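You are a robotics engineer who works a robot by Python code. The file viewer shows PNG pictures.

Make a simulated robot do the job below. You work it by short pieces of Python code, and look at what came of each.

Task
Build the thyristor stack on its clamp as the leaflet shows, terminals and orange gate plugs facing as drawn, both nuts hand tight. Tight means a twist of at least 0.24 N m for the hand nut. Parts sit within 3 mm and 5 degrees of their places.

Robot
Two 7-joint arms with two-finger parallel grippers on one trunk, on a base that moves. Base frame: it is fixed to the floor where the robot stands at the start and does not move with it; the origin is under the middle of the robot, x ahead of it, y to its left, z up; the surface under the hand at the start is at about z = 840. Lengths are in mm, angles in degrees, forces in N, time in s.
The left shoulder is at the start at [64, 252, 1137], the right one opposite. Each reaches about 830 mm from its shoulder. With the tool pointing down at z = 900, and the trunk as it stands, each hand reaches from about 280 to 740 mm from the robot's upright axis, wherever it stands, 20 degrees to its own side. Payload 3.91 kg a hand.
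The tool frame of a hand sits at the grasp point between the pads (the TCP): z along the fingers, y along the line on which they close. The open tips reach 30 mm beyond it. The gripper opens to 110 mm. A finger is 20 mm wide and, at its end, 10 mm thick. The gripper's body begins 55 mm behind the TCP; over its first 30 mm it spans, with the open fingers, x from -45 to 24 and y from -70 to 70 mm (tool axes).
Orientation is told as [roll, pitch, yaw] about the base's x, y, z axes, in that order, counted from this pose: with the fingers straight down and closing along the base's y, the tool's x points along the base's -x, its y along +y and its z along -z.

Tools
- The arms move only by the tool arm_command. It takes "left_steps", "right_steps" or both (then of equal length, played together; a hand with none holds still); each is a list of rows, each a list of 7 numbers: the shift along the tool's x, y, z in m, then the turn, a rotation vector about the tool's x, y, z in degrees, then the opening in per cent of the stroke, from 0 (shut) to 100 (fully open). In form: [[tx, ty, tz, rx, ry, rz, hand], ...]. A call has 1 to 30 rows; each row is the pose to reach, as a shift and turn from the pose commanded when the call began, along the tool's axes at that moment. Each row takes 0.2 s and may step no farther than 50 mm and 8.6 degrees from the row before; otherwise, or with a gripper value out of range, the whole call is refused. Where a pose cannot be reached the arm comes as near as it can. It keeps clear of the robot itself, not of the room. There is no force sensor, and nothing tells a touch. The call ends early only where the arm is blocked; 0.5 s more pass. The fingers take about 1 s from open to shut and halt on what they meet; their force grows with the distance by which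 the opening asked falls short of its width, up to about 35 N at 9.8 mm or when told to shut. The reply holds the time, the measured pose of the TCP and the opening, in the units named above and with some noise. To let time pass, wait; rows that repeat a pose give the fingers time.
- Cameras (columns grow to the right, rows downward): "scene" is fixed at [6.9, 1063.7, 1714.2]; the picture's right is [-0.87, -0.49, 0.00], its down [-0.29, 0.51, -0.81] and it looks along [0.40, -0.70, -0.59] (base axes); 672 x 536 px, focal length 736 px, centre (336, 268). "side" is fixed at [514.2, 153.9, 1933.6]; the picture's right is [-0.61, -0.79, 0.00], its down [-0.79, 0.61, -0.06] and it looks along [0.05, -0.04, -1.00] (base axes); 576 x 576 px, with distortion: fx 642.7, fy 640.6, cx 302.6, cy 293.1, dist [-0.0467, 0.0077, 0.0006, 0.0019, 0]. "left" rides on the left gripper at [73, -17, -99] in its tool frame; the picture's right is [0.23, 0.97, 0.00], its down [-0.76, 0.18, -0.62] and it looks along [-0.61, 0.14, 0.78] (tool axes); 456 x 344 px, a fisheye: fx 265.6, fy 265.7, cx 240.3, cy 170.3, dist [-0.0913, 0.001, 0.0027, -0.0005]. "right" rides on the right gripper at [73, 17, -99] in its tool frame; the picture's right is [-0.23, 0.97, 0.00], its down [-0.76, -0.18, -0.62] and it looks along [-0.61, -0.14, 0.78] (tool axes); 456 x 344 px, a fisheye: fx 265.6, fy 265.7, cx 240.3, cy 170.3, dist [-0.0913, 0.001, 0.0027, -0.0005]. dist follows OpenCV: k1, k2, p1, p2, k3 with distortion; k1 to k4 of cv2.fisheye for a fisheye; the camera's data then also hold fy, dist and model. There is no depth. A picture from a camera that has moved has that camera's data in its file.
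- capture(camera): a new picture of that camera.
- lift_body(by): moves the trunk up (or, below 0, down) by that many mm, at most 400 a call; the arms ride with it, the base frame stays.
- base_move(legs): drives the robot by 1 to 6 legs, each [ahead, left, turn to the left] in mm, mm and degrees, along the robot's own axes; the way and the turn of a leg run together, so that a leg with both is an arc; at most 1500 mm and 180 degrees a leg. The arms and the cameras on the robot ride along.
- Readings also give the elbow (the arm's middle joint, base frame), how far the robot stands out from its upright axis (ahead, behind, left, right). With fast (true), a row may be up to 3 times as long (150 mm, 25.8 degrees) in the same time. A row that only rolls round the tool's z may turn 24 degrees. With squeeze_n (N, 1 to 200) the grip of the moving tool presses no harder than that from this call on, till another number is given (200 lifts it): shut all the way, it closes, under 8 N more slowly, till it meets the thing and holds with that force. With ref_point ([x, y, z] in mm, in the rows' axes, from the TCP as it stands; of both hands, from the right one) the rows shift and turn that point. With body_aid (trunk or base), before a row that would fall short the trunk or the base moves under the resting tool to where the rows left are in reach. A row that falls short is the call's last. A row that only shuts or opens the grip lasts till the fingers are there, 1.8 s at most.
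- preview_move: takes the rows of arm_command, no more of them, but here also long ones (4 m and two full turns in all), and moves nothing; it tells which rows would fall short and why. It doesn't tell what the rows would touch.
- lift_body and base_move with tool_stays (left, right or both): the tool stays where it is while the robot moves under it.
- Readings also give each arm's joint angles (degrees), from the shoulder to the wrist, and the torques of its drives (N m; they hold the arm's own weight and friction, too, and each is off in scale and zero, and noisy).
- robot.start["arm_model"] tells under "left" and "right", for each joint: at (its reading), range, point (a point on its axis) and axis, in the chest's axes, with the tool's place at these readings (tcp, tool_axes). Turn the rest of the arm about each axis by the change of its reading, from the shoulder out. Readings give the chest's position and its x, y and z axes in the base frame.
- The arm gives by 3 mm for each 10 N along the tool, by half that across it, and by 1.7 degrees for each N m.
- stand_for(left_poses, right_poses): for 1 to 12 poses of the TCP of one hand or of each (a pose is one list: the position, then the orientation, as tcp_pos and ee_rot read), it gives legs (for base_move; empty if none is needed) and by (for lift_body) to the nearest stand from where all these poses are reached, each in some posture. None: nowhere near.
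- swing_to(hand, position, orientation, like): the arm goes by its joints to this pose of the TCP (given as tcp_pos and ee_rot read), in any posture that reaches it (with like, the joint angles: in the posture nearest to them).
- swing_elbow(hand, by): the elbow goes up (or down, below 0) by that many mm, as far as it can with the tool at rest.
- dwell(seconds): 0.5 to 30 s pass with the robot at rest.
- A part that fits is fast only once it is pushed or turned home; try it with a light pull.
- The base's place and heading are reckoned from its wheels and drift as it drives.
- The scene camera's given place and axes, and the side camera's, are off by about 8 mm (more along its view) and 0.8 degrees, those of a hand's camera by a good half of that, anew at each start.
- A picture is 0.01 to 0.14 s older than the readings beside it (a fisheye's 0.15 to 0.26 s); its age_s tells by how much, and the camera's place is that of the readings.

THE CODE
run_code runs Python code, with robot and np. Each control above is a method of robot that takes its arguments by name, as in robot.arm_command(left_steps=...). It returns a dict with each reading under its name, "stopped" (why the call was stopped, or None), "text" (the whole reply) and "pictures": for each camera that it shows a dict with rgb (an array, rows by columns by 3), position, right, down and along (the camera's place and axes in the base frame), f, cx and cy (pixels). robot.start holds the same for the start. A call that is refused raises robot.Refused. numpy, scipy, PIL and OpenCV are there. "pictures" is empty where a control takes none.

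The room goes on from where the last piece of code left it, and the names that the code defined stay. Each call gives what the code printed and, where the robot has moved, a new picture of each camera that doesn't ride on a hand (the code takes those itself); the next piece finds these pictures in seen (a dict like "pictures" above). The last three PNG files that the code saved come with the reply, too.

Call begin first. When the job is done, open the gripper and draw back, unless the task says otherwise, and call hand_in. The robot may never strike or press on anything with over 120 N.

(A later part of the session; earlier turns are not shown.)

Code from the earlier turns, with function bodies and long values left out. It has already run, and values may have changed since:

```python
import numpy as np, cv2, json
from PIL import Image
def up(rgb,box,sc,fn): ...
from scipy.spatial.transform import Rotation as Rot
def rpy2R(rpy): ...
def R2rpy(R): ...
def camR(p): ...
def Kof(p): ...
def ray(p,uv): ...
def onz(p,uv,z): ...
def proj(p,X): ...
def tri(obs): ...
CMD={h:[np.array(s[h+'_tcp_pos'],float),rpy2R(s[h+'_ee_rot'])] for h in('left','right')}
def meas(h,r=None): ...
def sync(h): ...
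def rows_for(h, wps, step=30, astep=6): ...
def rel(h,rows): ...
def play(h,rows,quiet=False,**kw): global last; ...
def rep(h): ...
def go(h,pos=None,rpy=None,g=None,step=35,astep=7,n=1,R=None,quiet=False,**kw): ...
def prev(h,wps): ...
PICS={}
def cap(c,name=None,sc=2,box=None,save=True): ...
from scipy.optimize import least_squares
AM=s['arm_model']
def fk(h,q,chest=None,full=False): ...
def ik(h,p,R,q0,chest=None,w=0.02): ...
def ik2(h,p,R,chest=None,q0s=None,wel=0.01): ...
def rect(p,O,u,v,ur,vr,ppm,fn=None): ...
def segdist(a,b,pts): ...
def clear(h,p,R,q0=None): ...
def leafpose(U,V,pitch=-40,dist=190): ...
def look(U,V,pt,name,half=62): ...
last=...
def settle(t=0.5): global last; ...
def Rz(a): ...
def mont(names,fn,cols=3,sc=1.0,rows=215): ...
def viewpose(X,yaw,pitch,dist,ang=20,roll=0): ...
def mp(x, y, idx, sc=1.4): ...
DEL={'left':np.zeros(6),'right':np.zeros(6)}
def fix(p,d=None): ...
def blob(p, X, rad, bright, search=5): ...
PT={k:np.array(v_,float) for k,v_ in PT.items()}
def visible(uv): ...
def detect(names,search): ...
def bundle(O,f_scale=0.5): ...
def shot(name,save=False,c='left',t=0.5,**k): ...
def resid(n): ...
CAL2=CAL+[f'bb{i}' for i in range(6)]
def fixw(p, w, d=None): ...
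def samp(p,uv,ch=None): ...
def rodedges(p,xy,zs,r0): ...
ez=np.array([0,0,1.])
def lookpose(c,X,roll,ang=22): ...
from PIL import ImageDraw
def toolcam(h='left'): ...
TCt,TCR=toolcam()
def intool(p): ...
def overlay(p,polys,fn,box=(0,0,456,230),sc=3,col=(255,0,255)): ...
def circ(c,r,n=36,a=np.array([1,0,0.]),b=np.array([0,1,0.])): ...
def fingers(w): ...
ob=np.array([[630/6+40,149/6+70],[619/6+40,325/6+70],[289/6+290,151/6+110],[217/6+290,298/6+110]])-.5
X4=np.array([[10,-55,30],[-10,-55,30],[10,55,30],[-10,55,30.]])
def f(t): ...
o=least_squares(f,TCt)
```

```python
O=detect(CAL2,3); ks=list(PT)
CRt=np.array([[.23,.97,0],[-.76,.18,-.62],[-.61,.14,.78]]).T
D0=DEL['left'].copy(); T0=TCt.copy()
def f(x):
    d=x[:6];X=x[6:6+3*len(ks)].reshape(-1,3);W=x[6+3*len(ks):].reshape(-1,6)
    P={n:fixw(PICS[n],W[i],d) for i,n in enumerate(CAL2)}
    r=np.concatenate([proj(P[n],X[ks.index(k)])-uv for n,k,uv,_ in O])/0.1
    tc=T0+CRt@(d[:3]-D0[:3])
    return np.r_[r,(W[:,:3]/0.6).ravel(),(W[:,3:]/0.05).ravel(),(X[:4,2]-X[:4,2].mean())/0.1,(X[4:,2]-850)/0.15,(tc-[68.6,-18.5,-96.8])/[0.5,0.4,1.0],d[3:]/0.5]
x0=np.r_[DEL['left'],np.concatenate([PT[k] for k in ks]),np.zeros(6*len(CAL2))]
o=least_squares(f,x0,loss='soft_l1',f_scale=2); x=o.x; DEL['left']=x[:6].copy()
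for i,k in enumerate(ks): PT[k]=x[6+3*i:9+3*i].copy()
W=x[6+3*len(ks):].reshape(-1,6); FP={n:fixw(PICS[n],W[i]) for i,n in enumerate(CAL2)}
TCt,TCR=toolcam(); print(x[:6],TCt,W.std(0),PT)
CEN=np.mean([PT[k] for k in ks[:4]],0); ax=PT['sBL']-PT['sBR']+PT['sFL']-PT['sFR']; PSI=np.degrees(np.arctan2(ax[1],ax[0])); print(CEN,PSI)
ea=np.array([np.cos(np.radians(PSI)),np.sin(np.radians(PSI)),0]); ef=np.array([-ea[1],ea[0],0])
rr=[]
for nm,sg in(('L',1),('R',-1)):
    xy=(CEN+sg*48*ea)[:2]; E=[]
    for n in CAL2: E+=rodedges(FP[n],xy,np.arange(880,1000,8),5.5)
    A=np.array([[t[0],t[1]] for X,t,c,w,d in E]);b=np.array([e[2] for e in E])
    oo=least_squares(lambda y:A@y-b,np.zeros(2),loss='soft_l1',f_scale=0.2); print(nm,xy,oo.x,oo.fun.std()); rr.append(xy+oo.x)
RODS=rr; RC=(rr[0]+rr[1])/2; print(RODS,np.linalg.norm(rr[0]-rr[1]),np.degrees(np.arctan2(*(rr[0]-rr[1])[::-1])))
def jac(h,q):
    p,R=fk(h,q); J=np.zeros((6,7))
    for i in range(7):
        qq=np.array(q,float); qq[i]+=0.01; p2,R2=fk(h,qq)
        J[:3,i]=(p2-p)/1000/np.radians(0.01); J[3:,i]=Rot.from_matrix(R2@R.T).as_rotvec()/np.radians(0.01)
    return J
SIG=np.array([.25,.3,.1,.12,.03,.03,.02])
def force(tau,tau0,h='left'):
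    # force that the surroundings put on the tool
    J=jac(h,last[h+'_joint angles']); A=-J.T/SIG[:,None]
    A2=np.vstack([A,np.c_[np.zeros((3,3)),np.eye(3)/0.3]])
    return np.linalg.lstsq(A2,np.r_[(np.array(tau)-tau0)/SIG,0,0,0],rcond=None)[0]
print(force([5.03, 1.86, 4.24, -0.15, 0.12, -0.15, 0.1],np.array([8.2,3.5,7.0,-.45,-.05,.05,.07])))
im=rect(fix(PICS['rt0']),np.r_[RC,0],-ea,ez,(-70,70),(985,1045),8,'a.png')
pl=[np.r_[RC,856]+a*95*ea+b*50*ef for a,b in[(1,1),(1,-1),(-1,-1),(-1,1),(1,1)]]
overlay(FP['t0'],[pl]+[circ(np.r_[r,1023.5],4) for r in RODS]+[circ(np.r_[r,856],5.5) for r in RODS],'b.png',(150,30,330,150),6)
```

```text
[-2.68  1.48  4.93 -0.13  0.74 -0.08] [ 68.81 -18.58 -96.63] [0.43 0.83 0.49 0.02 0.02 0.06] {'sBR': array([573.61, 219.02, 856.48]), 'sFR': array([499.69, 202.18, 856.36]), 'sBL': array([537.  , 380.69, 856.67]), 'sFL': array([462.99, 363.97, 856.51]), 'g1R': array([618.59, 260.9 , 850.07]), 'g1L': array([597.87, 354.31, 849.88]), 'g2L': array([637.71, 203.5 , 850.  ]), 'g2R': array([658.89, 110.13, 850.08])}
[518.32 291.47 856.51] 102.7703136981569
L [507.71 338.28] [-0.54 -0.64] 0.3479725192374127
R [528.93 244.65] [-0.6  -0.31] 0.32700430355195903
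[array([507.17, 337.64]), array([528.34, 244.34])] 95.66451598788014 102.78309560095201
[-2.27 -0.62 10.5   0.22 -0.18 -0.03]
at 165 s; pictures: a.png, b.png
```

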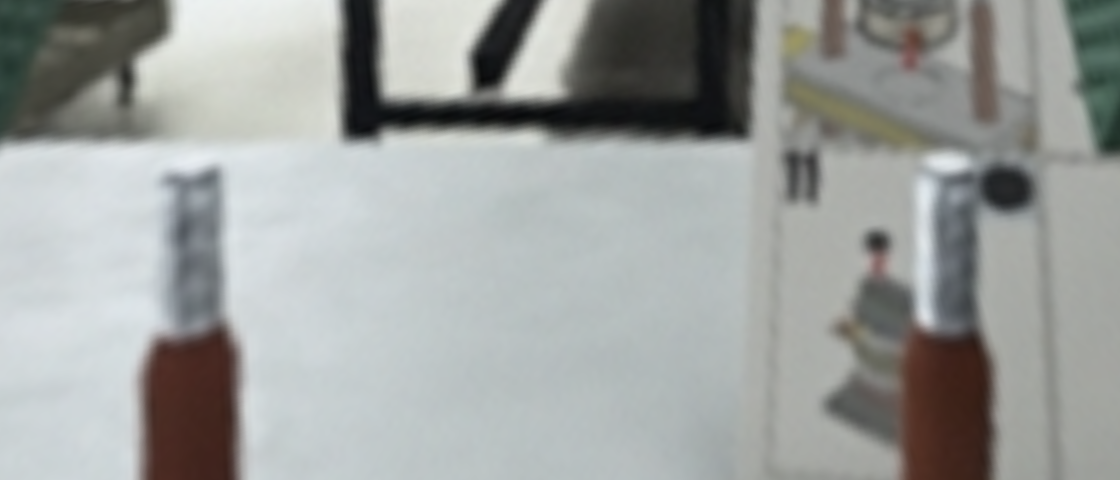

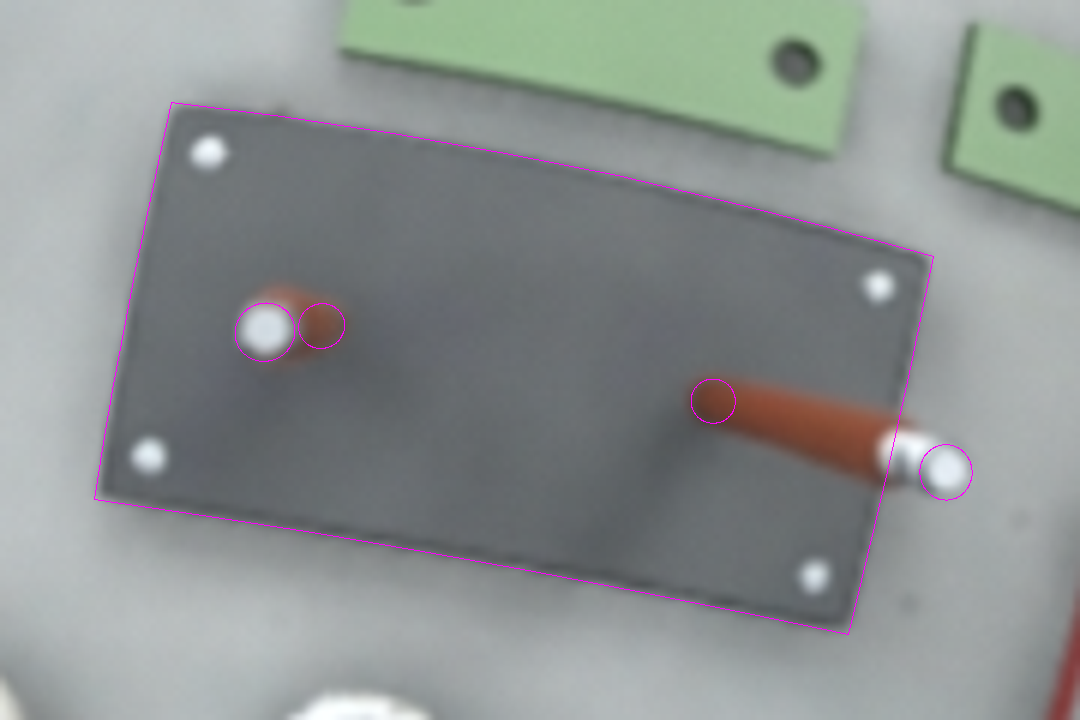

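```python
ZT=1024.
def armclear(q,h='left',chest=None):
    p,R,P=fk(h,q,chest,True); w,e,sh=P[5],P[3],P[1]
    rp=np.array([[r[0],r[1],z] for r in RODS for z in np.arange(860,ZT+1,4)])
    L=np.linalg.norm(e-w); d=(e-w)/L; s_=np.clip((rp-w)@d,0,L); dist=np.linalg.norm(rp-w-s_[:,None]*d,axis=1)
    rad=np.interp(s_,[0,55,70,150,200,260,L],[48,48,61,61,46,46,62])
    return (dist-rad).min()
def ikel(p,R,ze,q0,h='left',chest=None):
    rg=np.array(AM[h]['range'])
    def f(q):
        pp,RR,pts=fk(h,q,chest,True); return np.r_[pp-p,Rot.from_matrix(RR@R.T).as_rotvec(degrees=True)*3,0.05*(pts[3][2]-ze)]
    o=least_squares(f,np.clip(q0,rg[:,0]+2,rg[:,1]-2),bounds=(rg[:,0]+1,rg[:,1]-1)); return o.x,np.linalg.norm(o.fun[:6]),fk(h,o.x,chest,True)[2][3]
for nm,p in [('g1',[606.5,315,872]),('g2',[646.6,164,872]),('stack',[516,298,905])]:
    for ze in(1100,1150,1200,1250):
        q,e,el=ikel(np.array(p),rpy2R([0,0,102.6]),ze,np.array([109,60,-93,70,-90,79,-68.])); print(nm,ze,q.round(),round(e,1),el.round(),round(armclear(q)))
print(last['chest position'],last['trunk travel left (down, up)'])
```

```text
g1 1100 [ 93.  59. -74.  67. -99.  84. -70.] 0.0 [ 300.  325. 1100.] -7
g1 1150 [ 113.   59. -107.   67.  -83.   73.  -70.] 0.0 [ 311.  324. 1150.] 7
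g1 1200 [ 130.   52. -139.   67.  -64.   61.  -74.] 0.0 [ 331.  307. 1200.] 21
g1 1250 [ 132.   50. -146.   67.  -59.   58.  -75.] 0.1 [ 336.  300. 1211.] 26
g2 1100 [ 99.  46. -82.  72. -99.  84. -51.] 0.0 [ 360.  272. 1100.] 3
g2 1150 [ 113.   45. -107.   72.  -85.   73.  -51.] 0.0 [ 370.  269. 1150.] 22
g2 1200 [ 126.   39. -132.   72.  -68.   61.  -54.] 0.0 [ 384.  249. 1200.] 43
g2 1250 [ 132.   34. -146.   72.  -56.   54.  -58.] 0.0 [ 394.  226. 1227.] 54
stack 1100 [  73.   73.  -51.   96. -101.   90.  -59.] 0.0 [ 215.  367. 1100.] 32
stack 1150 [108.  76. -94.  96. -92.  80. -58.] 0.0 [ 221.  371. 1150.] 34
stack 1200 [ 141.   72. -136.   96.  -84.   69.  -58.] 0.0 [ 234.  364. 1200.] 34
stack 1250 [ 148.   69. -146.   96.  -80.   65.  -59.] 0.1 [ 240.  359. 1218.] 34
[96.3, -197.5, 1171.8] [-425.0, 90.0]
at 165 s; pictures: none, as the robot has not moved
```

```python
go('left',[430,480,1060]); go('left',[480,300,1100],[0,0,102.8],g=100)
r=robot.lift_body(by=80); last=r; sync('left'); sync('right'); print(r['text'])
cp=np.array(last['chest position']);cR=np.array(last['chest axes']).T
for dx in(0,50,90):
    ch=(cp+[dx,0,0],cR); print('dx',dx)
    for nm,p,yaw in [('g1',[606.5,315,872],102),('g2',[646.6,164,872],102),('stack',[516,298,905],102),('top',[516,298,1070],102),('yel',[644,-122,880],12),('w2',[376,156,872],12),('thy2',[378,390,880],30),('nut2',[456,-154,872],12)]:
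        out=[]
        for ze in(1200,1260):
            q,e,el=ikel(np.array(p),rpy2R([0,0,yaw]),ze,np.array([109,60,-93,70,-90,79,yaw-160.]),chest=ch); out+=[q.round(),round(e),round(armclear(q,chest=ch))]
        print(nm,*out)
```

```text
left t 166.4 pos [ 428.9  480.9 1058.4] rot [0.0, 0.4, 179.7] w 22.3 err [-1.1  0.9 -1.6] aerr [-0.  -0.4 -0.3] q [115.8, 90.0, -76.5, 78.1, -93.2, 104.5, -12.7]
left t 169.3 pos [ 480.8  301.2 1097.9] rot [-0.3, 0.0, 102.8] w 109.8 err [ 0.8  1.2 -2.1] aerr [ 0.07 -0.29  0.  ] q [114.9, 79.6, -69.3, 100.3, -86.1, 110.8, -55.9]
clock: 170.8
left_tcp_pos: [479.8, 299.4, 1175.8]
left_ee_rot: [-0.1, 0.0, 102.6]
left_grip_width: 109.8
left_joint angles: [86.1, 70.3, -52.5, 91.2, -94.4, 114.8, -59.1]
left_joint torques: [12.71, 3.78, 7.14, 1.11, 0.04, 0.14, 0.11]
left_elbow: [207.8, 359.1, 1235.4]
right_tcp_pos: [451.7, -481.6, 1228.5]
right_ee_rot: [-0.3, 0.4, 0.0]
right_grip_width: 109.9
right_joint angles: [104.6, 54.0, -66.5, 109.8, -76.8, 115.1, -120.7]
right_joint torques: [14.72, 0.51, 7.34, -0.39, -0.02, 0.02, 0.12]
right_elbow: [287.0, -700.1, 1284.2]
trunk travel left (down, up): [-505.0, 10.0]
robot x, y, heading: [59.7, -197.6, -0.1]
stands out: [493.0, 280.0, 625.0, 581.0]
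chest position: [51.8, -197.0, 1254.4]
chest axes: [[0.9864, 0.0011, -0.1646], [-0.0011, 1.0, 0.0], [0.1646, 0.0002, 0.9864]]
dx 0
g1 [  93.   40. -129.   38.  -56.   60.  -87.] 0 31 [  97.   36. -146.   39.  -40.   56.  -91.] 0 36
g2 [  93.   28. -123.   44.  -66.   61.  -67.] 0 52 [  99.   23. -146.   44.  -43.   54.  -72.] 0 62
stack [ 82.  65. -93.  80. -94.  70. -63.] 0 34 [ 109.   60. -133.   80.  -77.   56.  -64.] 0 34
top [  74.   67.  -53.   87. -101.  102.  -62.] 0 178 [104.  70. -94.  87. -88.  90. -61.] 0 191
yel [  94.   -3. -132.   37.  -58.   62. -134.] 0 263 [  97.   -7. -146.   37.  -42.   58. -138.] 0 276
w2 [  80.   72. -104.  120. -113.   66. -114.] 0 132 [ 111.   64. -142.  120. -109.   52. -108.] 0 132
thy2 [   9.   83.  -24.   92.  -98.   66. -145.] 0 99 [ 121.   85. -146.   92.  -89.   55. -144.] 0 99
nut2 [  93.   15. -115.   95. -100.   64.  -84.] 0 193 [ 104.    8. -131.   95.  -88.   50.  -83.] 0 265
dx 50
g1 [  88.   55. -109.   61.  -82.   62.  -73.] 0 21 [ 105.   47. -146.   61.  -54.   49.  -79.] 0 47
g2 [  91.   41. -111.   66.  -85.   63.  -53.] 0 42 [ 106.   31. -146.   66.  -56.   47.  -60.] 0 65
stack [ 74.  73. -85.  92. -98.  71. -59.] 0 34 [ 112.   69. -134.   92.  -86.   57.  -58.] 0 34
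top [ 61.  74. -42.  99. -98. 102. -59.] 0 176 [107.  78. -97.  99. -88.  90. -58.] 0 191
yel [  93.    9. -115.   62.  -83.   64. -116.] 0 196 [ 105.   -1. -144.   61.  -51.   48. -124.] 0 270
w2 [  71.   78.  -99.  129. -119.   66. -110.] 0 132 [ 112.   70. -146.  129. -118.   54. -103.] 0 132
thy2 [ 127.   98. -146.  100.  -99.   63. -144.] 0 99 [  29.   95.  -58.  100.  -92.   52. -143.] 0 99
nut2 [  93.   16. -116.  105. -105.   65.  -74.] 0 168 [ 104.    9. -130.  105.  -96.   50.  -71.] 0 241
dx 90
g1 [  85.   63. -103.   73.  -89.   63.  -67.] 0 19 [ 109.   54. -145.   73.  -66.   48.  -71.] 0 48
g2 [  90.   48. -108.   79.  -92.   63.  -46.] 0 38 [ 106.   40. -139.   79.  -73.   48.  -48.] 0 61
stack [  59.   79.  -71.  100. -101.   71.  -56.] 0 34 [ 117.   75. -139.  100.  -91.   58.  -55.] 0 34
top [ 41.  79. -22. 107. -97. 102. -57.] 0 174 [ 116.   85. -106.  107.  -88.   90.  -56.] 0 191
yel [  93.   14. -112.   75.  -90.   65. -106.] 0 163 [ 105.    6. -135.   75.  -70.   50. -109.] 0 244
w2 [  55.   82.  -87.  135. -125.   67. -108.] 0 132 [ 110.   77. -146.  135. -125.   57. -101.] 0 132
thy2 [ 123.  107. -139.  105. -104.   66. -146.] 0 99 [  71.  100.  -99.  105.  -96.   52. -143.] 0 99
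nut2 [  93.   16. -118.  112. -109.   65.  -66.] 0 158 [ 104.    8. -131.  112. -102.   51.  -62.] 0 234
at 171 s; pictures: scene, side
```

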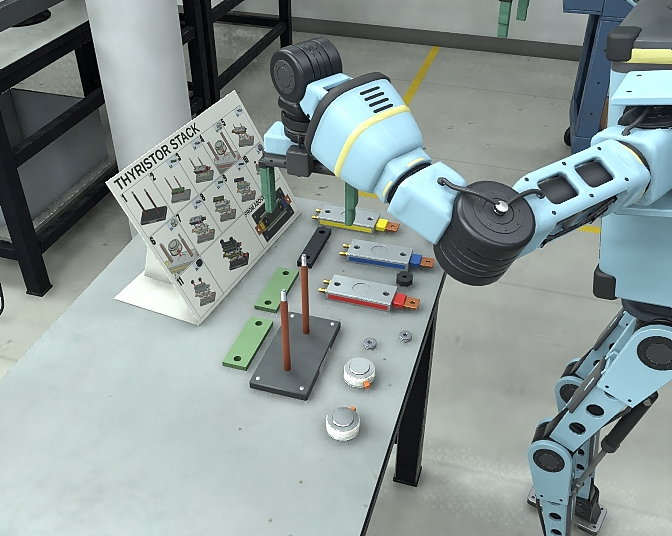

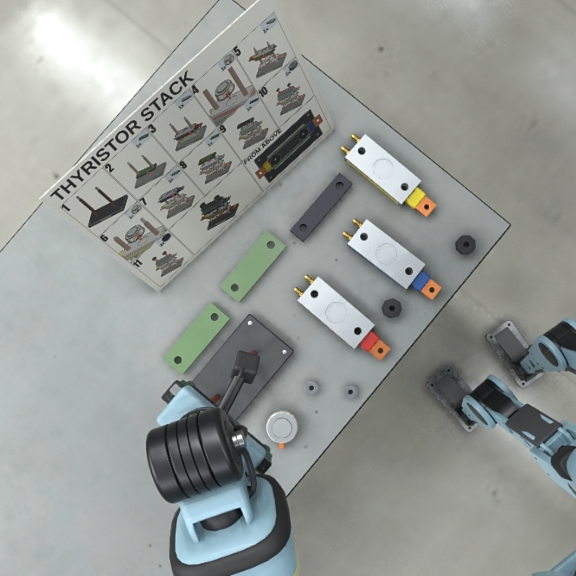

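```python
H='left'
def yawof(R): return R2rpy(R)[2]
def state():
    print('clr',round(armclear(np.array(last['left_joint angles']))),'elbow',last['left_elbow'],'chest z',last['chest position'][2])
OFF=np.zeros(3); AOFF=np.zeros(3)
def precise(p,R,g=None,it=2,tol=0.5,atol=0.15,**kw):
    # reach p,R by the readings
    p=np.array(p,float); go(H,p,R=R,g=g,quiet=True,**kw); settle()
    for i in range(it):
        pm,Rm=meas(H); e=p-pm; a=Rot.from_matrix(R@Rm.T).as_rotvec()
        if np.abs(e).max()<tol and np.degrees(np.abs(a).max())<atol: break
        go(H,CMD[H][0]+0.8*e,R=Rot.from_rotvec(0.8*a).as_matrix()@CMD[H][1],quiet=True); settle()
    pm,Rm=meas(H); print('at',pm,last['left_ee_rot'],'miss',pm-p,'w',last['left_grip_width'])
def nudge(d=(0,0,0),a=(0,0,0),g=None,n=1,step=35,**kw):
    r=go(H,CMD[H][0]+np.array(d,float),R=Rot.from_rotvec(np.radians(a)).as_matrix()@CMD[H][1],g=g,quiet=True,n=n,step=step,**kw); settle(); return r
g1c=(PT['g1L']+PT['g1R'])/2; a_=PT['g1L']-PT['g1R']; g1y=np.degrees(np.arctan2(a_[1],a_[0])); print(g1c,g1y)
Pg=g1c-7.5*Rz(g1y)[:,0]
go(H,[Pg[0],Pg[1],1100],[0,0,g1y],g=50); state()
go(H,[Pg[0],Pg[1],980]); state()
```

```text
[608.23 307.6  849.98] 102.50411315297552
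left t 172.3 pos [ 610.4  300.4 1100.5] rot [0.1, 0.1, 102.5] w 55.1 err [0.54 0.12 0.5 ] aerr [-0.12  0.08 -0.  ] q [92.7, 49.4, -66.9, 55.3, -103.9, 102.0, -74.0]
clr 186 elbow [308.9, 290.4, 1235.0] chest z 1254.0
left t 173.5 pos [610.5 301.5 981.7] rot [-0.1, 0.1, 102.6] w 55.1 err [0.64 1.22 1.7 ] aerr [-0.08 -0.12  0.1 ] q [81.0, 48.6, -68.2, 53.4, -104.2, 88.8, -74.9]
clr 96 elbow [300.0, 286.2, 1183.7] chest z 1254.0
at 173 s; pictures: scene, side
```

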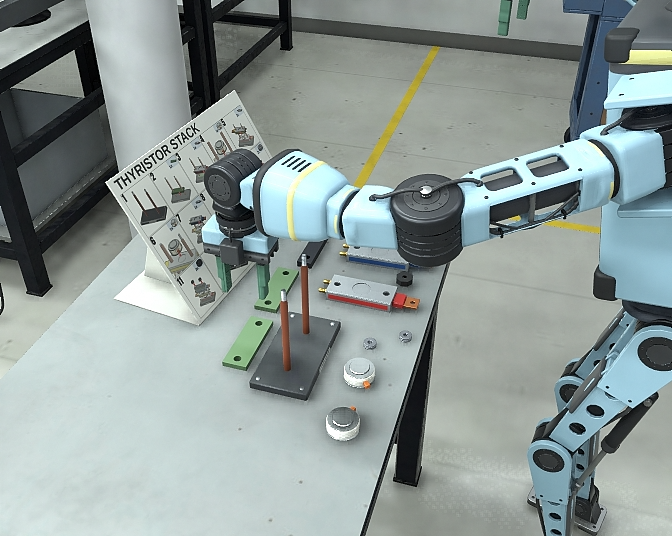

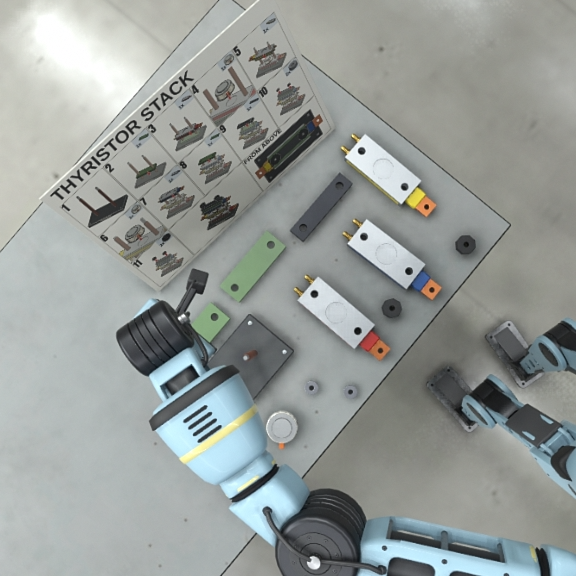

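```python
def elbow(by):
    global last
    pm0,Rm0=meas(H); last=robot.swing_elbow(hand=H,by=by); print('elbow',last['stopped'],meas(H)[0]-pm0); state()
elbow(50)
go(H,[Pg[0],Pg[1],930],g=46); state()
go(H,[Pg[0],Pg[1],900]); state()
P=shot('g1pre',save=True)
def holes_world(p,guess,rad=6.5,search=5):
    out=[]
    for X in guess:
        b=blob(p,X,rad,False,search); out.append(onz(p,b[0],X[2])); 
    return np.array(out)
hw=holes_world(fix(P),[PT['g1R'],PT['g1L']]); t,R=P['tcp']; print((hw-t)@R,np.linalg.norm(hw[0]-hw[1]))
```

```text
elbow None [-0.1  0.3  0.1]
clr 110 elbow [309.5, 287.0, 1238.5] chest z 1254.2
left t 175.8 pos [611.3 302.9 933.7] rot [-0.1, 0.2, 102.6] w 50.3 err [1.44 2.62 3.7 ] aerr [-0.17 -0.14  0.1 ] q [91.6, 46.7, -102.9, 48.2, -81.3, 72.5, -76.7]
clr 71 elbow [318.4, 276.9, 1212.6] chest z 1254.3
left t 176.5 pos [610.8 304.  902.1] rot [-0.1, 0.2, 102.6] w 50.3 err [0.94 3.72 2.1 ] aerr [-0.17 -0.14  0.1 ] q [87.8, 44.2, -102.3, 43.4, -80.5, 69.8, -79.1]
clr 47 elbow [321.7, 264.3, 1191.4] chest z 1255.1
[[ 42.83   2.69  52.3 ]
 [-53.05   2.69  52.32]] 95.87517222533769
at 177 s; pictures: scene, side, g1pre.png
```

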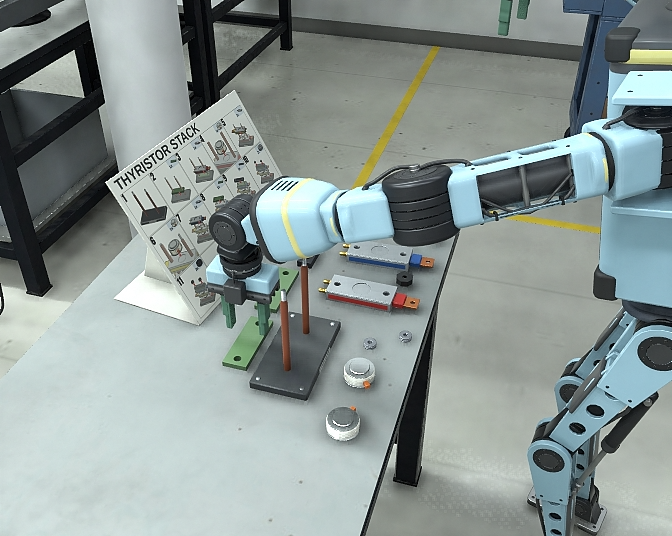

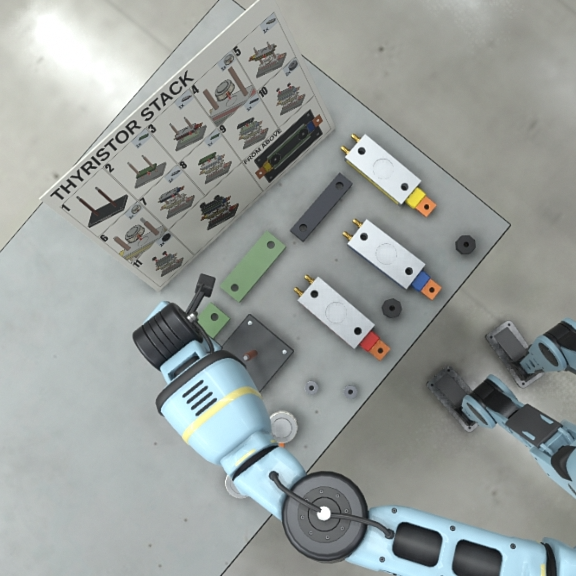

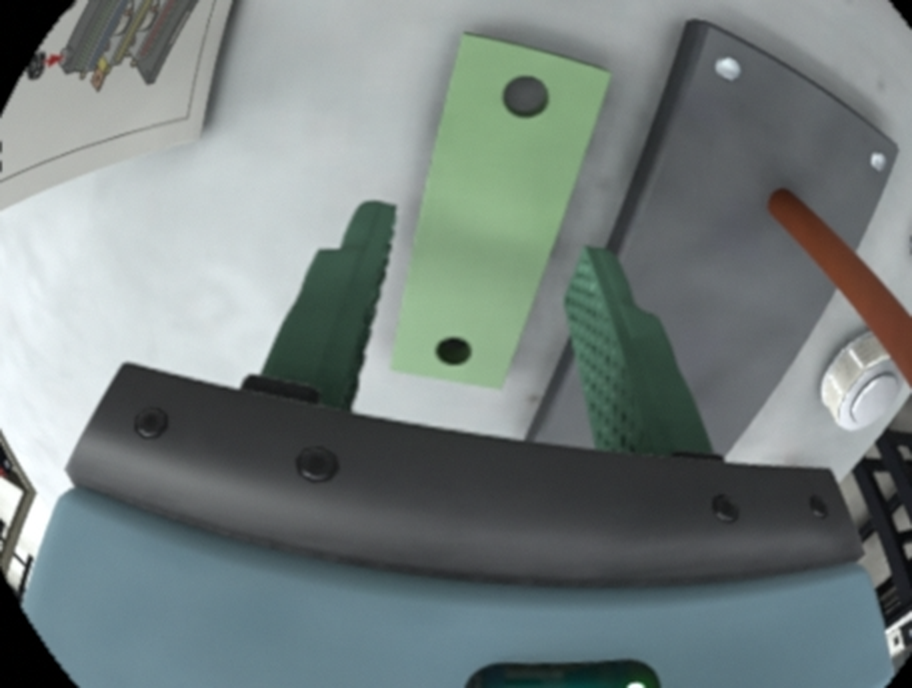

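```python
t,R=P['tcp']; goal=t+R@[2.4,2.7,0]; goal[2]=884
precise(goal,rpy2R([0,0,g1y])); state()
goal[2]=872; precise(goal,rpy2R([0,0,g1y])); state(); print(last['left_joint torques'])
P=shot('g1pre',save=True)
hw=holes_world(fix(P),[PT['g1R']]); t,R=P['tcp']; print((hw-t)@R)
```

```text
at [609.1 301.6 883.5] [-0.1, 0.1, 102.6] miss [ 0.41  0.93 -0.5 ] w 50.3
clr 33 elbow [320.2, 266.3, 1185.0] chest z 1255.0
at [609.6 301.8 878.2] [-0.5, 0.0, 102.7] miss [0.91 1.13 6.2 ] w 49.0
clr 30 elbow [327.9, 255.2, 1178.4] chest z 1255.6
[6.21, -2.23, 1.12, 2.05, 0.62, -1.17, 0.02]
[[47.2  11.85 28.14]]
at 184 s; pictures: scene, side, g1pre.png
```

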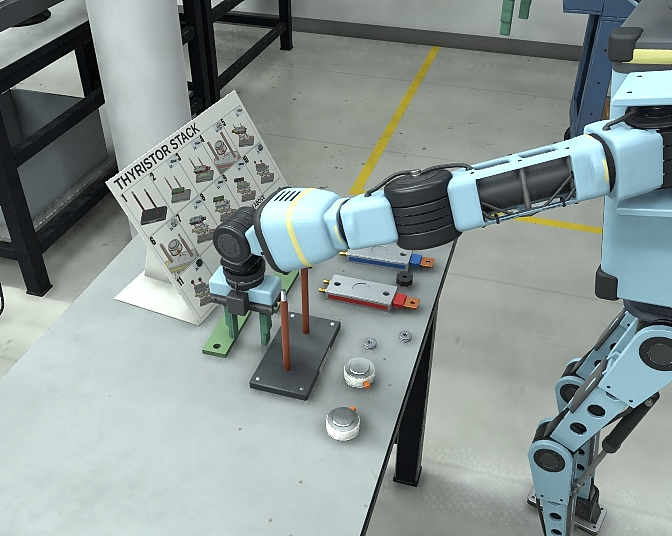

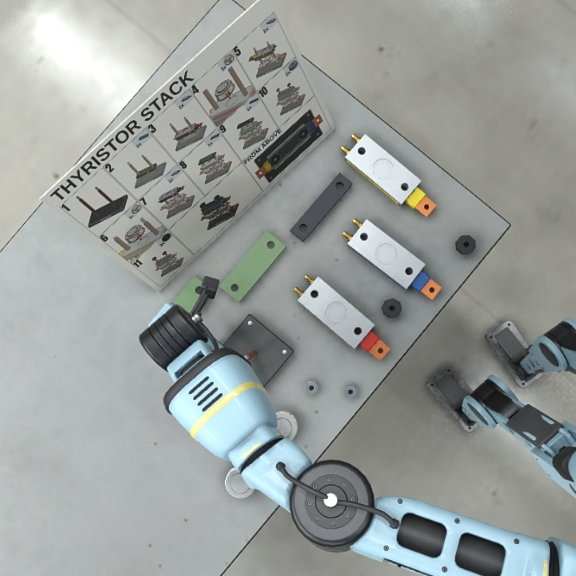

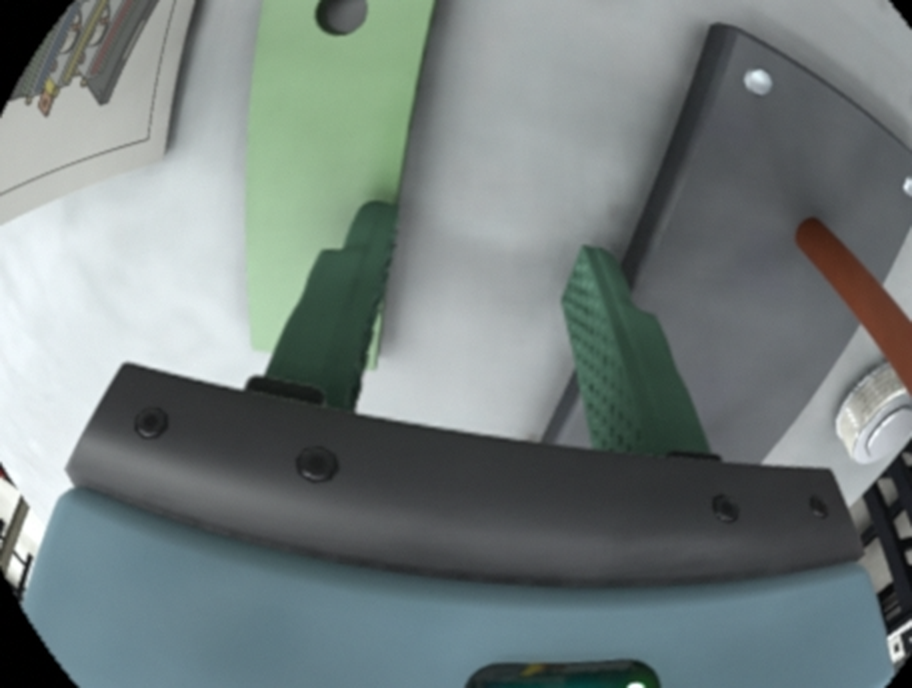

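```python
print(CMD[H][0],R2rpy(CMD[H][1])); tau_c=np.array(last['left_joint torques'])
go(H,[CMD[H][0][0],CMD[H][0][1],885],step=10); settle(); print('force was',force(tau_c,np.array(last['left_joint torques'])))
go(H,[610,300,950],[0,0,g1y],step=20); state()
P=shot('g1b',save=True); print(last['text'])
```

```text
[607.71 299.02 862.16] [  1.12  -0.07 102.11]
left t 185.7 pos [608.4 299.1 888.8] rot [0.9, 0.2, 102.2] w 50.1 err [0.69 0.08 3.8 ] aerr [-0.22 -0.27  0.09] q [86.1, 43.2, -101.7, 41.9, -80.4, 69.8, -80.1]
force was [-6.09  2.7  26.48  0.12  0.02  0.08]
left t 188.1 pos [610.1 300.9 953.6] rot [0.1, 0.0, 102.7] w 50.1 err [0.1 0.9 3.6] aerr [-0.02  0.1   0.2 ] q [93.6, 48.4, -101.7, 51.6, -83.1, 74.9, -74.7]
clr 90 elbow [309.3, 285.9, 1220.8] chest z 1255.5
clock: 188.6
left_tcp_pos: [610.2, 300.9, 953.8]
left_ee_rot: [0.0, 0.0, 102.7]
left_grip_width: 50.1
left_joint angles: [93.6, 48.4, -101.7, 51.6, -83.1, 74.9, -74.7]
left_joint torques: [18.02, 1.28, 5.79, -0.61, -0.03, 0.04, 0.08]
left_elbow: [309.3, 285.9, 1220.8]
right_tcp_pos: [450.2, -480.9, 1230.7]
right_ee_rot: [-0.4, 0.0, 0.0]
right_grip_width: 109.9
right_joint angles: [104.9, 54.1, -66.4, 109.9, -76.6, 115.3, -120.5]
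right_joint torques: [13.69, -0.54, 7.25, -1.18, -0.13, -0.02, 0.07]
right_elbow: [288.4, -703.3, 1283.4]
trunk travel left (down, up): [-505.0, 10.0]
robot x, y, heading: [59.7, -197.6, -0.1]
stands out: [611.0, 280.0, 560.0, 581.0]
chest position: [50.9, -198.4, 1255.5]
chest axes: [[0.9863, 0.0011, -0.1649], [-0.0012, 1.0, 0.0], [0.1649, 0.0002, 0.9863]]
at 189 s; pictures: scene, side, g1b.png
```

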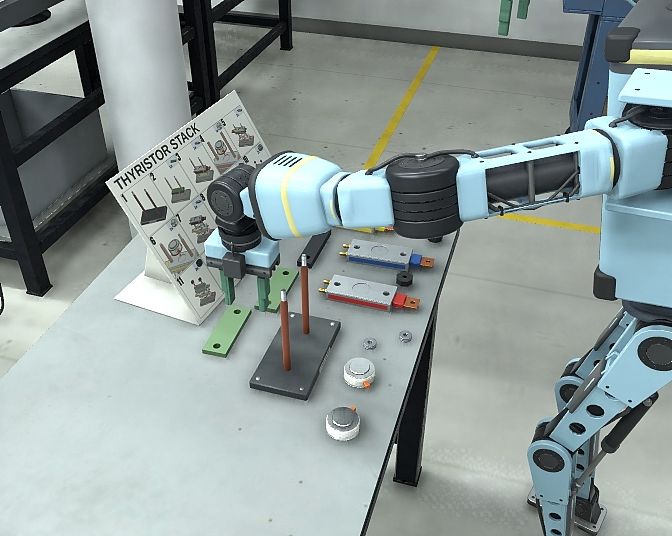

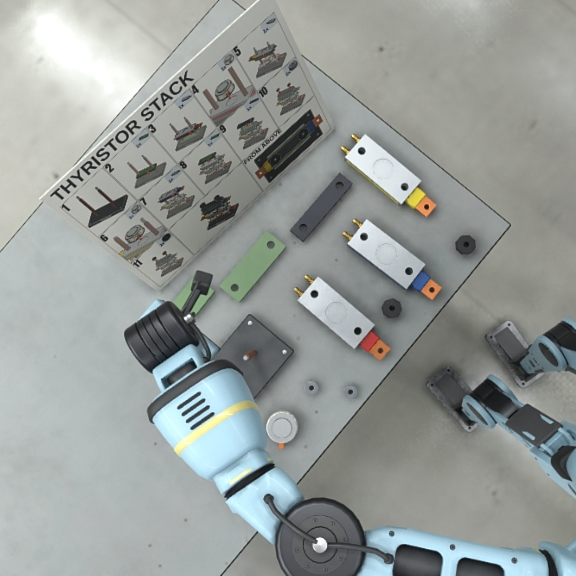

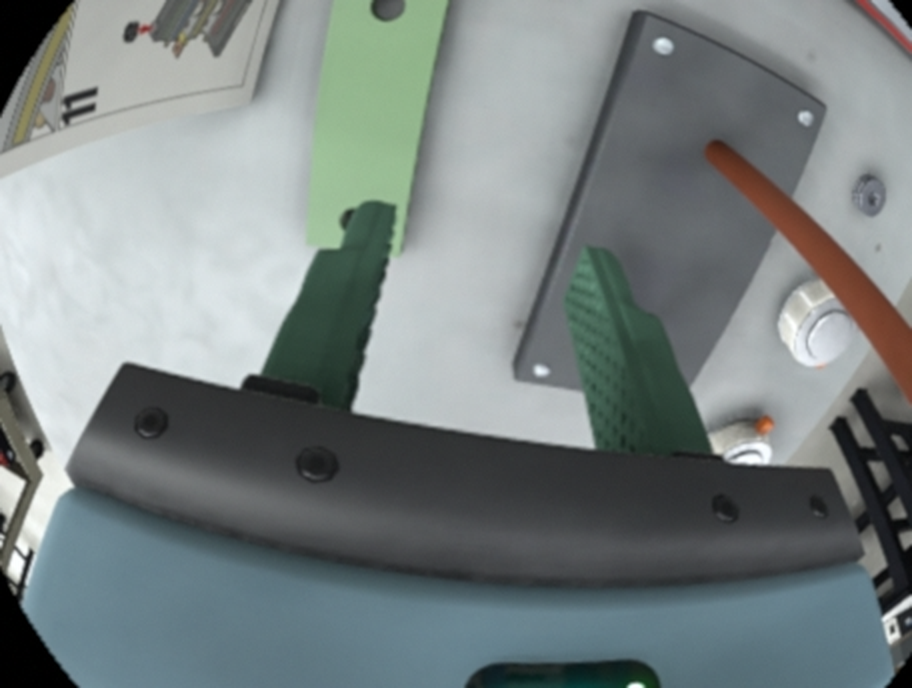

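```python
go(H,[560,285,1100],[0,0,102.8],g=100)
r=robot.base_move(legs=[[50,0,0]]); last=r; print(r['stopped'],r['robot x, y, heading']); sync('left'); sync('right')
SK=['sBR','sFR','sBL','sFL']
def screws(n,search=4):
    p=fix(PICS[n]); out={}
    for k in SK:
        uv=proj(p,PT[k])
        if not (6<uv[0]<450 and 5<uv[1]<200): continue
        b=blob(p,PT[k],4.0,True,search)
        if b is not None and 3<b[1]<5.2 and b[2]<0.2 and b[3]>30: out[k]=onz(p,b[0],PT[k][2])
    return out
D=[]
for i,(p,yaw) in enumerate([([523,254,1095],102.8),([560,250,1095],102.8),([500,270,1095],60),([550,265,1095],147),([523,250,1110],102.8)]):
    go(H,p,[0,0,yaw],quiet=True); shot(f'm{i}'); sw=screws(f'm{i}',7)
    print({k:(v_-PT[k])[:2] for k,v_ in sw.items()}); D+=[(PT[k],v_) for k,v_ in sw.items()]
up(PICS['m1']['rgb'],(0,0,456,230),2.5,'a.png')
```

```text
left t 190.1 pos [ 557.8  285.7 1101.8] rot [-0.1, 0.1, 102.7] w 110.0 err [-2.2  0.7  1.8] aerr [-0.08 -0.12 -0.1 ] q [111.1, 61.0, -100.7, 75.6, -84.4, 90.9, -63.3]
None [106.2, -196.8, 0.1]
{'sBR': array([0.56, 0.41]), 'sFR': array([0.54, 0.31]), 'sBL': array([0.61, 0.52]), 'sFL': array([0.54, 0.43])}
{'sBR': array([-0.77,  0.97]), 'sFR': array([-0.85,  0.85]), 'sBL': array([-1.02,  1.1 ]), 'sFL': array([-0.77,  0.82])}
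{'sBR': array([-0.36,  0.08]), 'sBL': array([-0.97, -0.31]), 'sFL': array([-0.84, -0.4 ])}
{'sBR': array([0.65, 0.19]), 'sFR': array([0.92, 0.33]), 'sBL': array([0.11, 0.73])}
{'sBR': array([-1.05, -0.33]), 'sFR': array([-0.96, -0.27]), 'sBL': array([-0.78, -0.18]), 'sFL': array([-0.92, -0.25])}
at 203 s; pictures: scene, side, a.png
```

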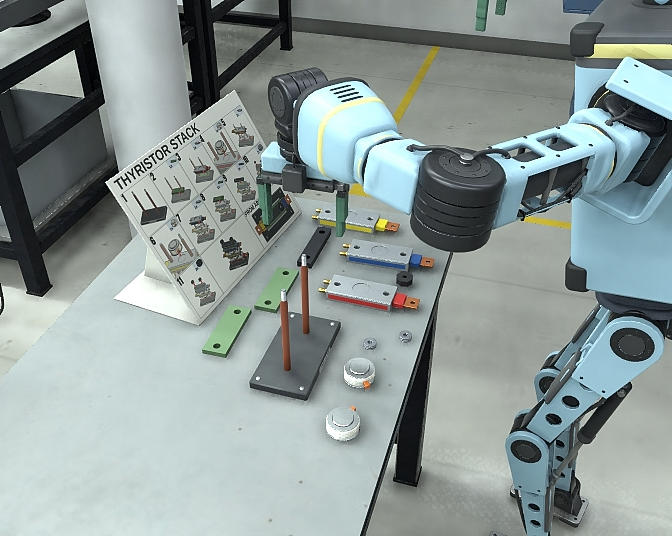

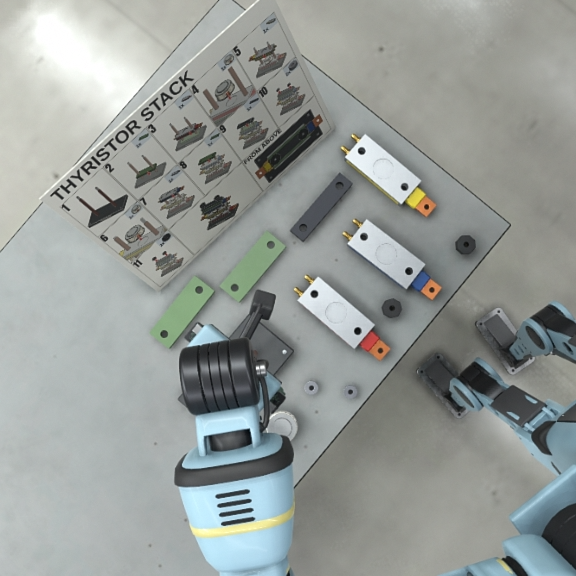

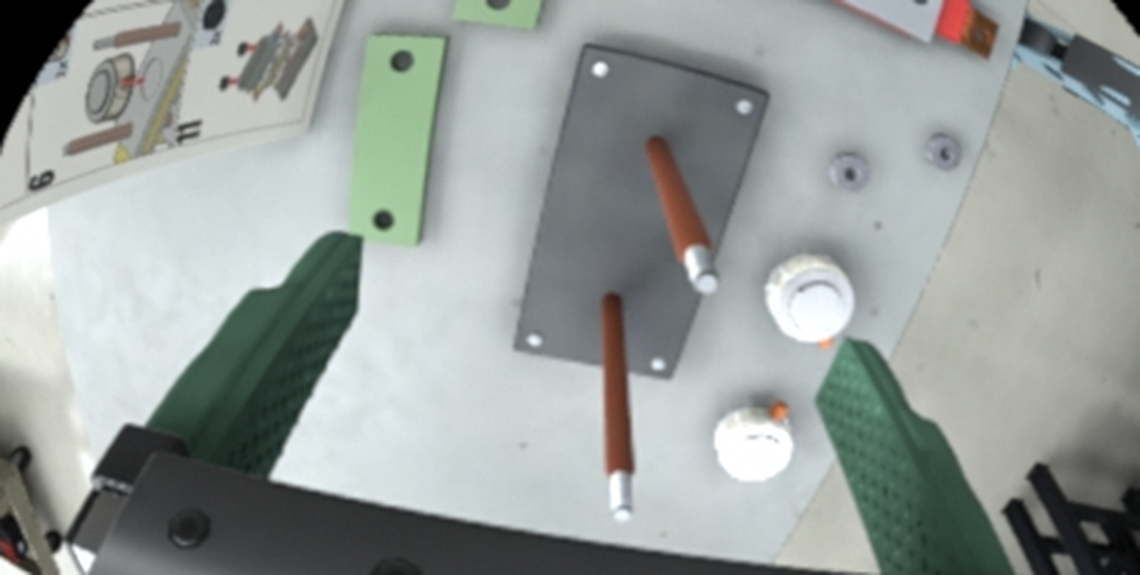

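```python
def tq(n=1):
    A=[np.array(last['left_joint torques'])]
    for i in range(n-1): settle(); A.append(np.array(last['left_joint torques']))
    return np.mean(A,0)
def descend(zgoal,step=4,fmax=7,lag=2.6,verbose=True,xy=None):
    # lower the tool until its reading is at zgoal; stop on contact
    tau0=tq(); e0=meas(H)[0][2]-CMD[H][0][2]; hit=False
    for i in range(80):
        z=meas(H)[0][2]; d=min(step,z-zgoal)
        if d<0.4: break
        dxy=(0,0) if xy is None else np.clip(0.5*(np.array(xy)-meas(H)[0][:2]),-0.7,0.7)
        r=nudge((dxy[0],dxy[1],-d)); F=force(tq(),tau0); e=meas(H)[0][2]-CMD[H][0][2]-e0
        if verbose: print(' ',meas(H)[0],'lag',round(e,1),'F',F[:3].round(1),F[3:].round(2))
        if r['stopped'] or (F[2]>fmax and e>1) or e>lag+2.5: hit=True; break
    return hit
def platepose(P,guess,z,rad=6.5,search=6):
    hw=holes_world(fix(P),[np.r_[g[:2],z] for g in guess],rad,search); a=hw[1]-hw[0]
    return hw,hw.mean(0),np.degrees(np.arctan2(a[1],a[0])),np.linalg.norm(a)
m1=fix(PICS['m1']); gs=[onz(m1,(401/2.5,61/2.5),850),onz(m1,(383/2.5,219/2.5),850)]
hw,c,y,L=platepose(PICS['m1'],gs,850); print(hw,c,y,L)
Pg=c-7.5*Rz(y)[:,0]
go(H,[Pg[0],Pg[1],1080],[0,0,y],g=52); go(H,[Pg[0],Pg[1],980]); state()
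if last['left_elbow'][2]<1215: elbow(1230-last['left_elbow'][2])
precise([Pg[0],Pg[1],905],rpy2R([0,0,y]),step=20); state()
P=shot('g1pre',save=True); hw,c,y,L=platepose(P,hw,850); t,R=P['tcp']; print((hw-t)@R,c,y,L)
```

```text
[[670.56 255.11 850.  ]
 [646.43 347.65 850.  ]] [658.5  301.38 850.  ] 104.6125722480855 95.63944526948426
left t 204.1 pos [ 660.2  293.7 1078.5] rot [-0.1, 0.1, 104.5] w 56.7 err [-0.19 -0.42 -1.5 ] aerr [-0.07 -0.12 -0.11] q [106.2, 51.0, -99.4, 57.2, -84.1, 88.6, -69.8]
left t 205.1 pos [660.3 292.8 978.8] rot [-0.1, 0.0, 104.5] w 56.7 err [-0.09 -1.32 -1.2 ] aerr [ 0.03 -0.1  -0.11] q [95.7, 49.1, -101.1, 54.2, -83.7, 77.5, -70.9]
clr 115 elbow [361.1, 286.3, 1233.4] chest z 1256.3
at [660.5 292.8 904.6] [-0.1, 0.0, 104.5] miss [ 0.11 -1.32 -0.4 ] w 56.7
clr 56 elbow [368.9, 266.6, 1193.7] chest z 1256.3
[[ 41.87  -2.15  54.7 ]
 [-53.33  -2.07  54.7 ]] [660.2 300.6 850. ] 104.54837059862919 95.19595028683554
at 209 s; pictures: scene, side, g1pre.png
```

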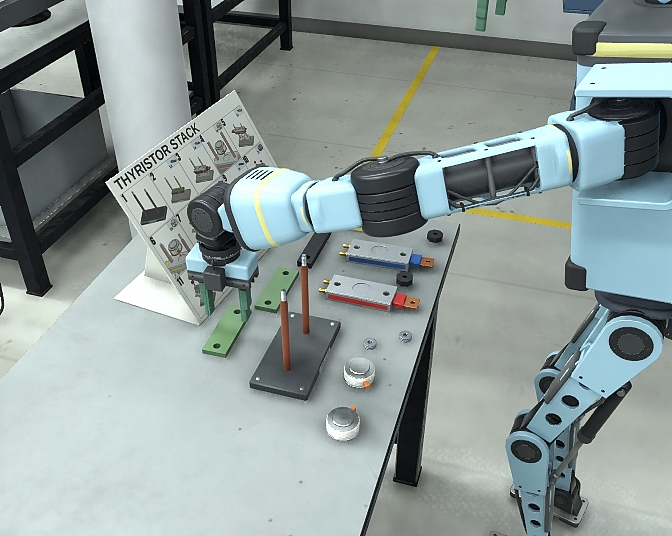

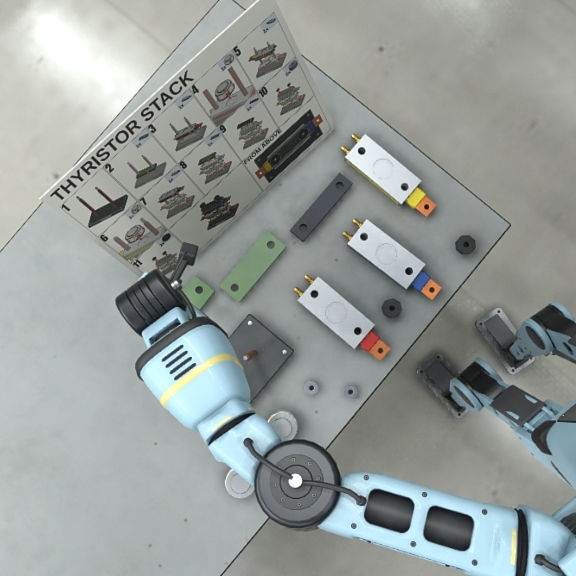

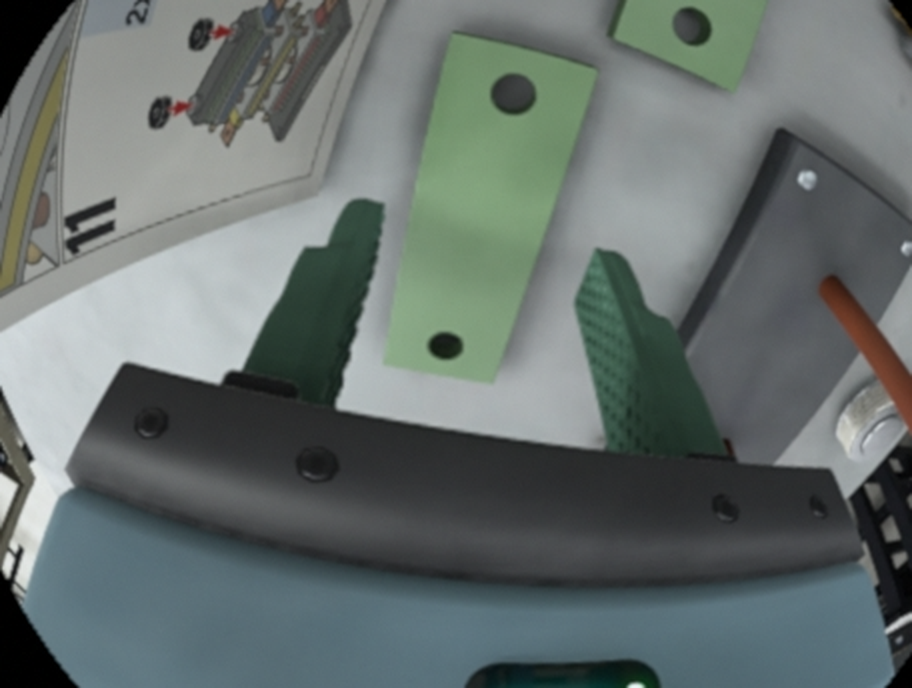

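```python
def holes_tool(P,guess_t,search=5,nz=None):
    # two holes 96 apart on a level plane, in the tool frame
    p=intool(P); hw=holes_world(p,guess_t,6.5,search); L=np.linalg.norm(hw[0]-hw[1])
    return TCt+(hw-TCt)*96/L
ht=holes_tool(P,(hw-t)@R); print(ht)
c=ht.mean(0); goal=t+R@[c[0]+7.5,c[1],0]; print(goal)
nudge((goal[0]-t[0],goal[1]-t[1],-12)); 
P=shot('g1pre'); t,R=P['tcp']; ht=holes_tool(P,[[40.5,0,t[2]-850],[-55.5,0,t[2]-850]]); print(t,ht)
print(descend(872.5,xy=goal[:2])); state()
P=shot('g1pre',save=True); t,R=P['tcp']; print(t,holes_world(intool(P),[[40.5,0,t[2]-850]]))
```

```text
[[ 41.4   -0.9   55.76]
 [-54.6   -0.76  55.76]]
[660.53 293.84 904.7 ]
[661.3 293.3 894.2] [[ 40.12   0.21  44.28]
 [-55.87  -0.43  44.28]]
  [661.9 293.1 887.7] lag -2.5 F [ 0.6 -0.4  0. ] [0.04 0.11 0.01]
  [660.2 294.8 885.7] lag -0.5 F [-0.9 -0.3  0.8] [ 0.03 -0.16 -0.  ]
  [661.1 294.2 880.5] lag -1.7 F [0.9 0.2 0.3] [-0.07  0.17 -0.01]
  [660.2 294.3 877.2] lag -1.0 F [-0.  -0.1  0.9] [-0.03 -0.   -0.01]
  [662.4 292.1 873.7] lag -0.5 F [ 0.8 -1.   0.7] [ 0.17  0.11 -0.  ]
  [660.1 293.6 872.9] lag -0.1 F [-0.6 -0.7  0.8] [ 0.13 -0.1  -0.01]
False
clr 30 elbow [374.0, 252.1, 1173.4] chest z 1256.3
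[660.1 293.5 872.9] [[40.89 -0.73 22.9 ]]
at 218 s; pictures: scene, side, g1pre.png
```

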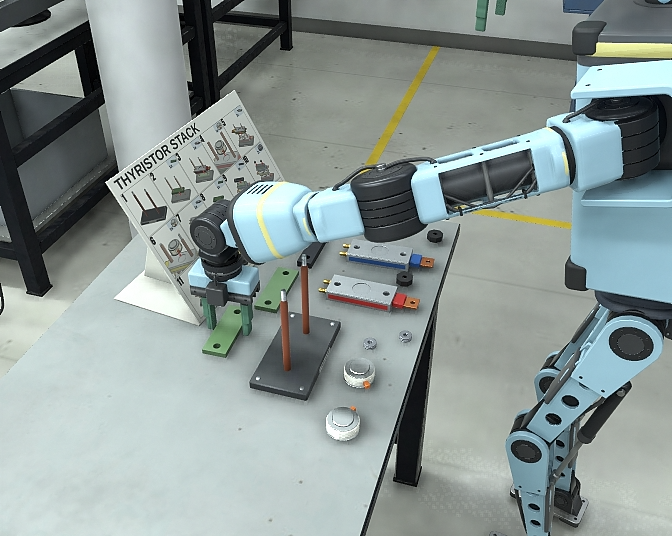

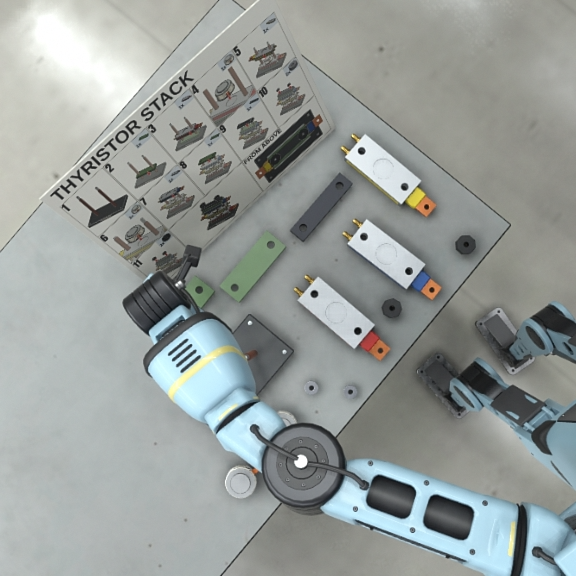

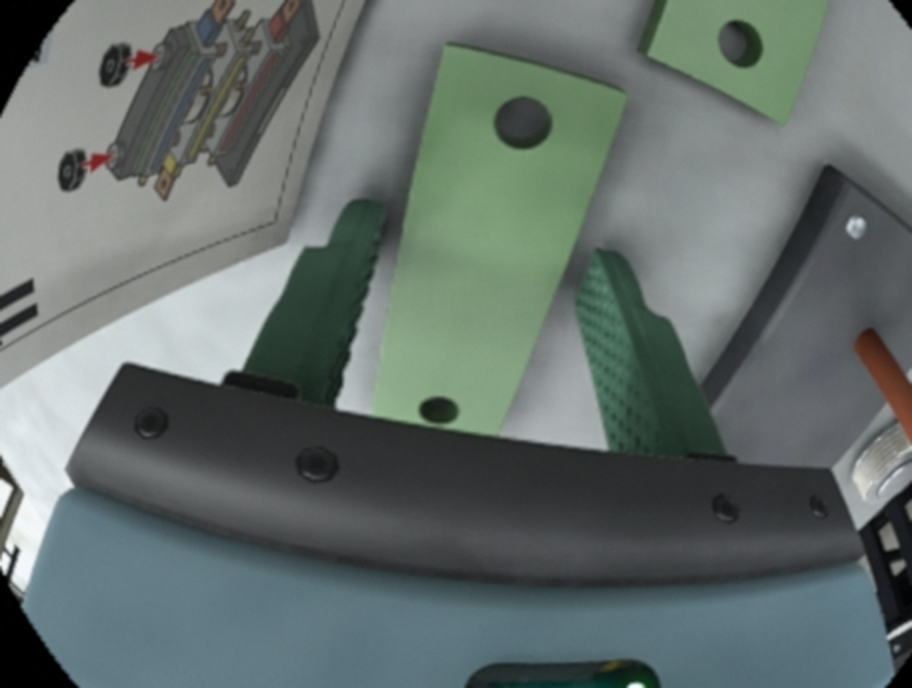

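```python
def grip(g,n=1,**kw):
    go(H,g=g,n=n,quiet=True,**kw); settle(); print('width',last['left_grip_width'],meas(H)[0],last['left_ee_rot'])
def ramp(g0,g1,n,**kw):
    p,R=CMD[H]; play(H,[(p,R,g0+(g1-g0)*(i+1)/n) for i in range(n)],True,**kw); settle(); print('width',last['left_grip_width'],meas(H)[0],last['left_ee_rot'])
ramp(52,36,5,squeeze_n=30); grip(0,3)
Rgrasp=meas(H)[1]
nudge((0,0,25),step=10)
P=shot('g1h',save=True); HT=holes_tool(P,[[40.5,0,23],[-55.5,0,23]]); print(HT,last['left_grip_width'])
```

```text
width 43.4 [660.2 293.5 873. ] [0.1, -0.1, 105.1]
width 43.5 [660.2 293.5 873. ] [0.0, -0.1, 105.1]
[[ 42.05  -0.56  17.49]
 [-53.95  -0.94  17.49]] 43.5
at 223 s; pictures: scene, side, g1h.png
```

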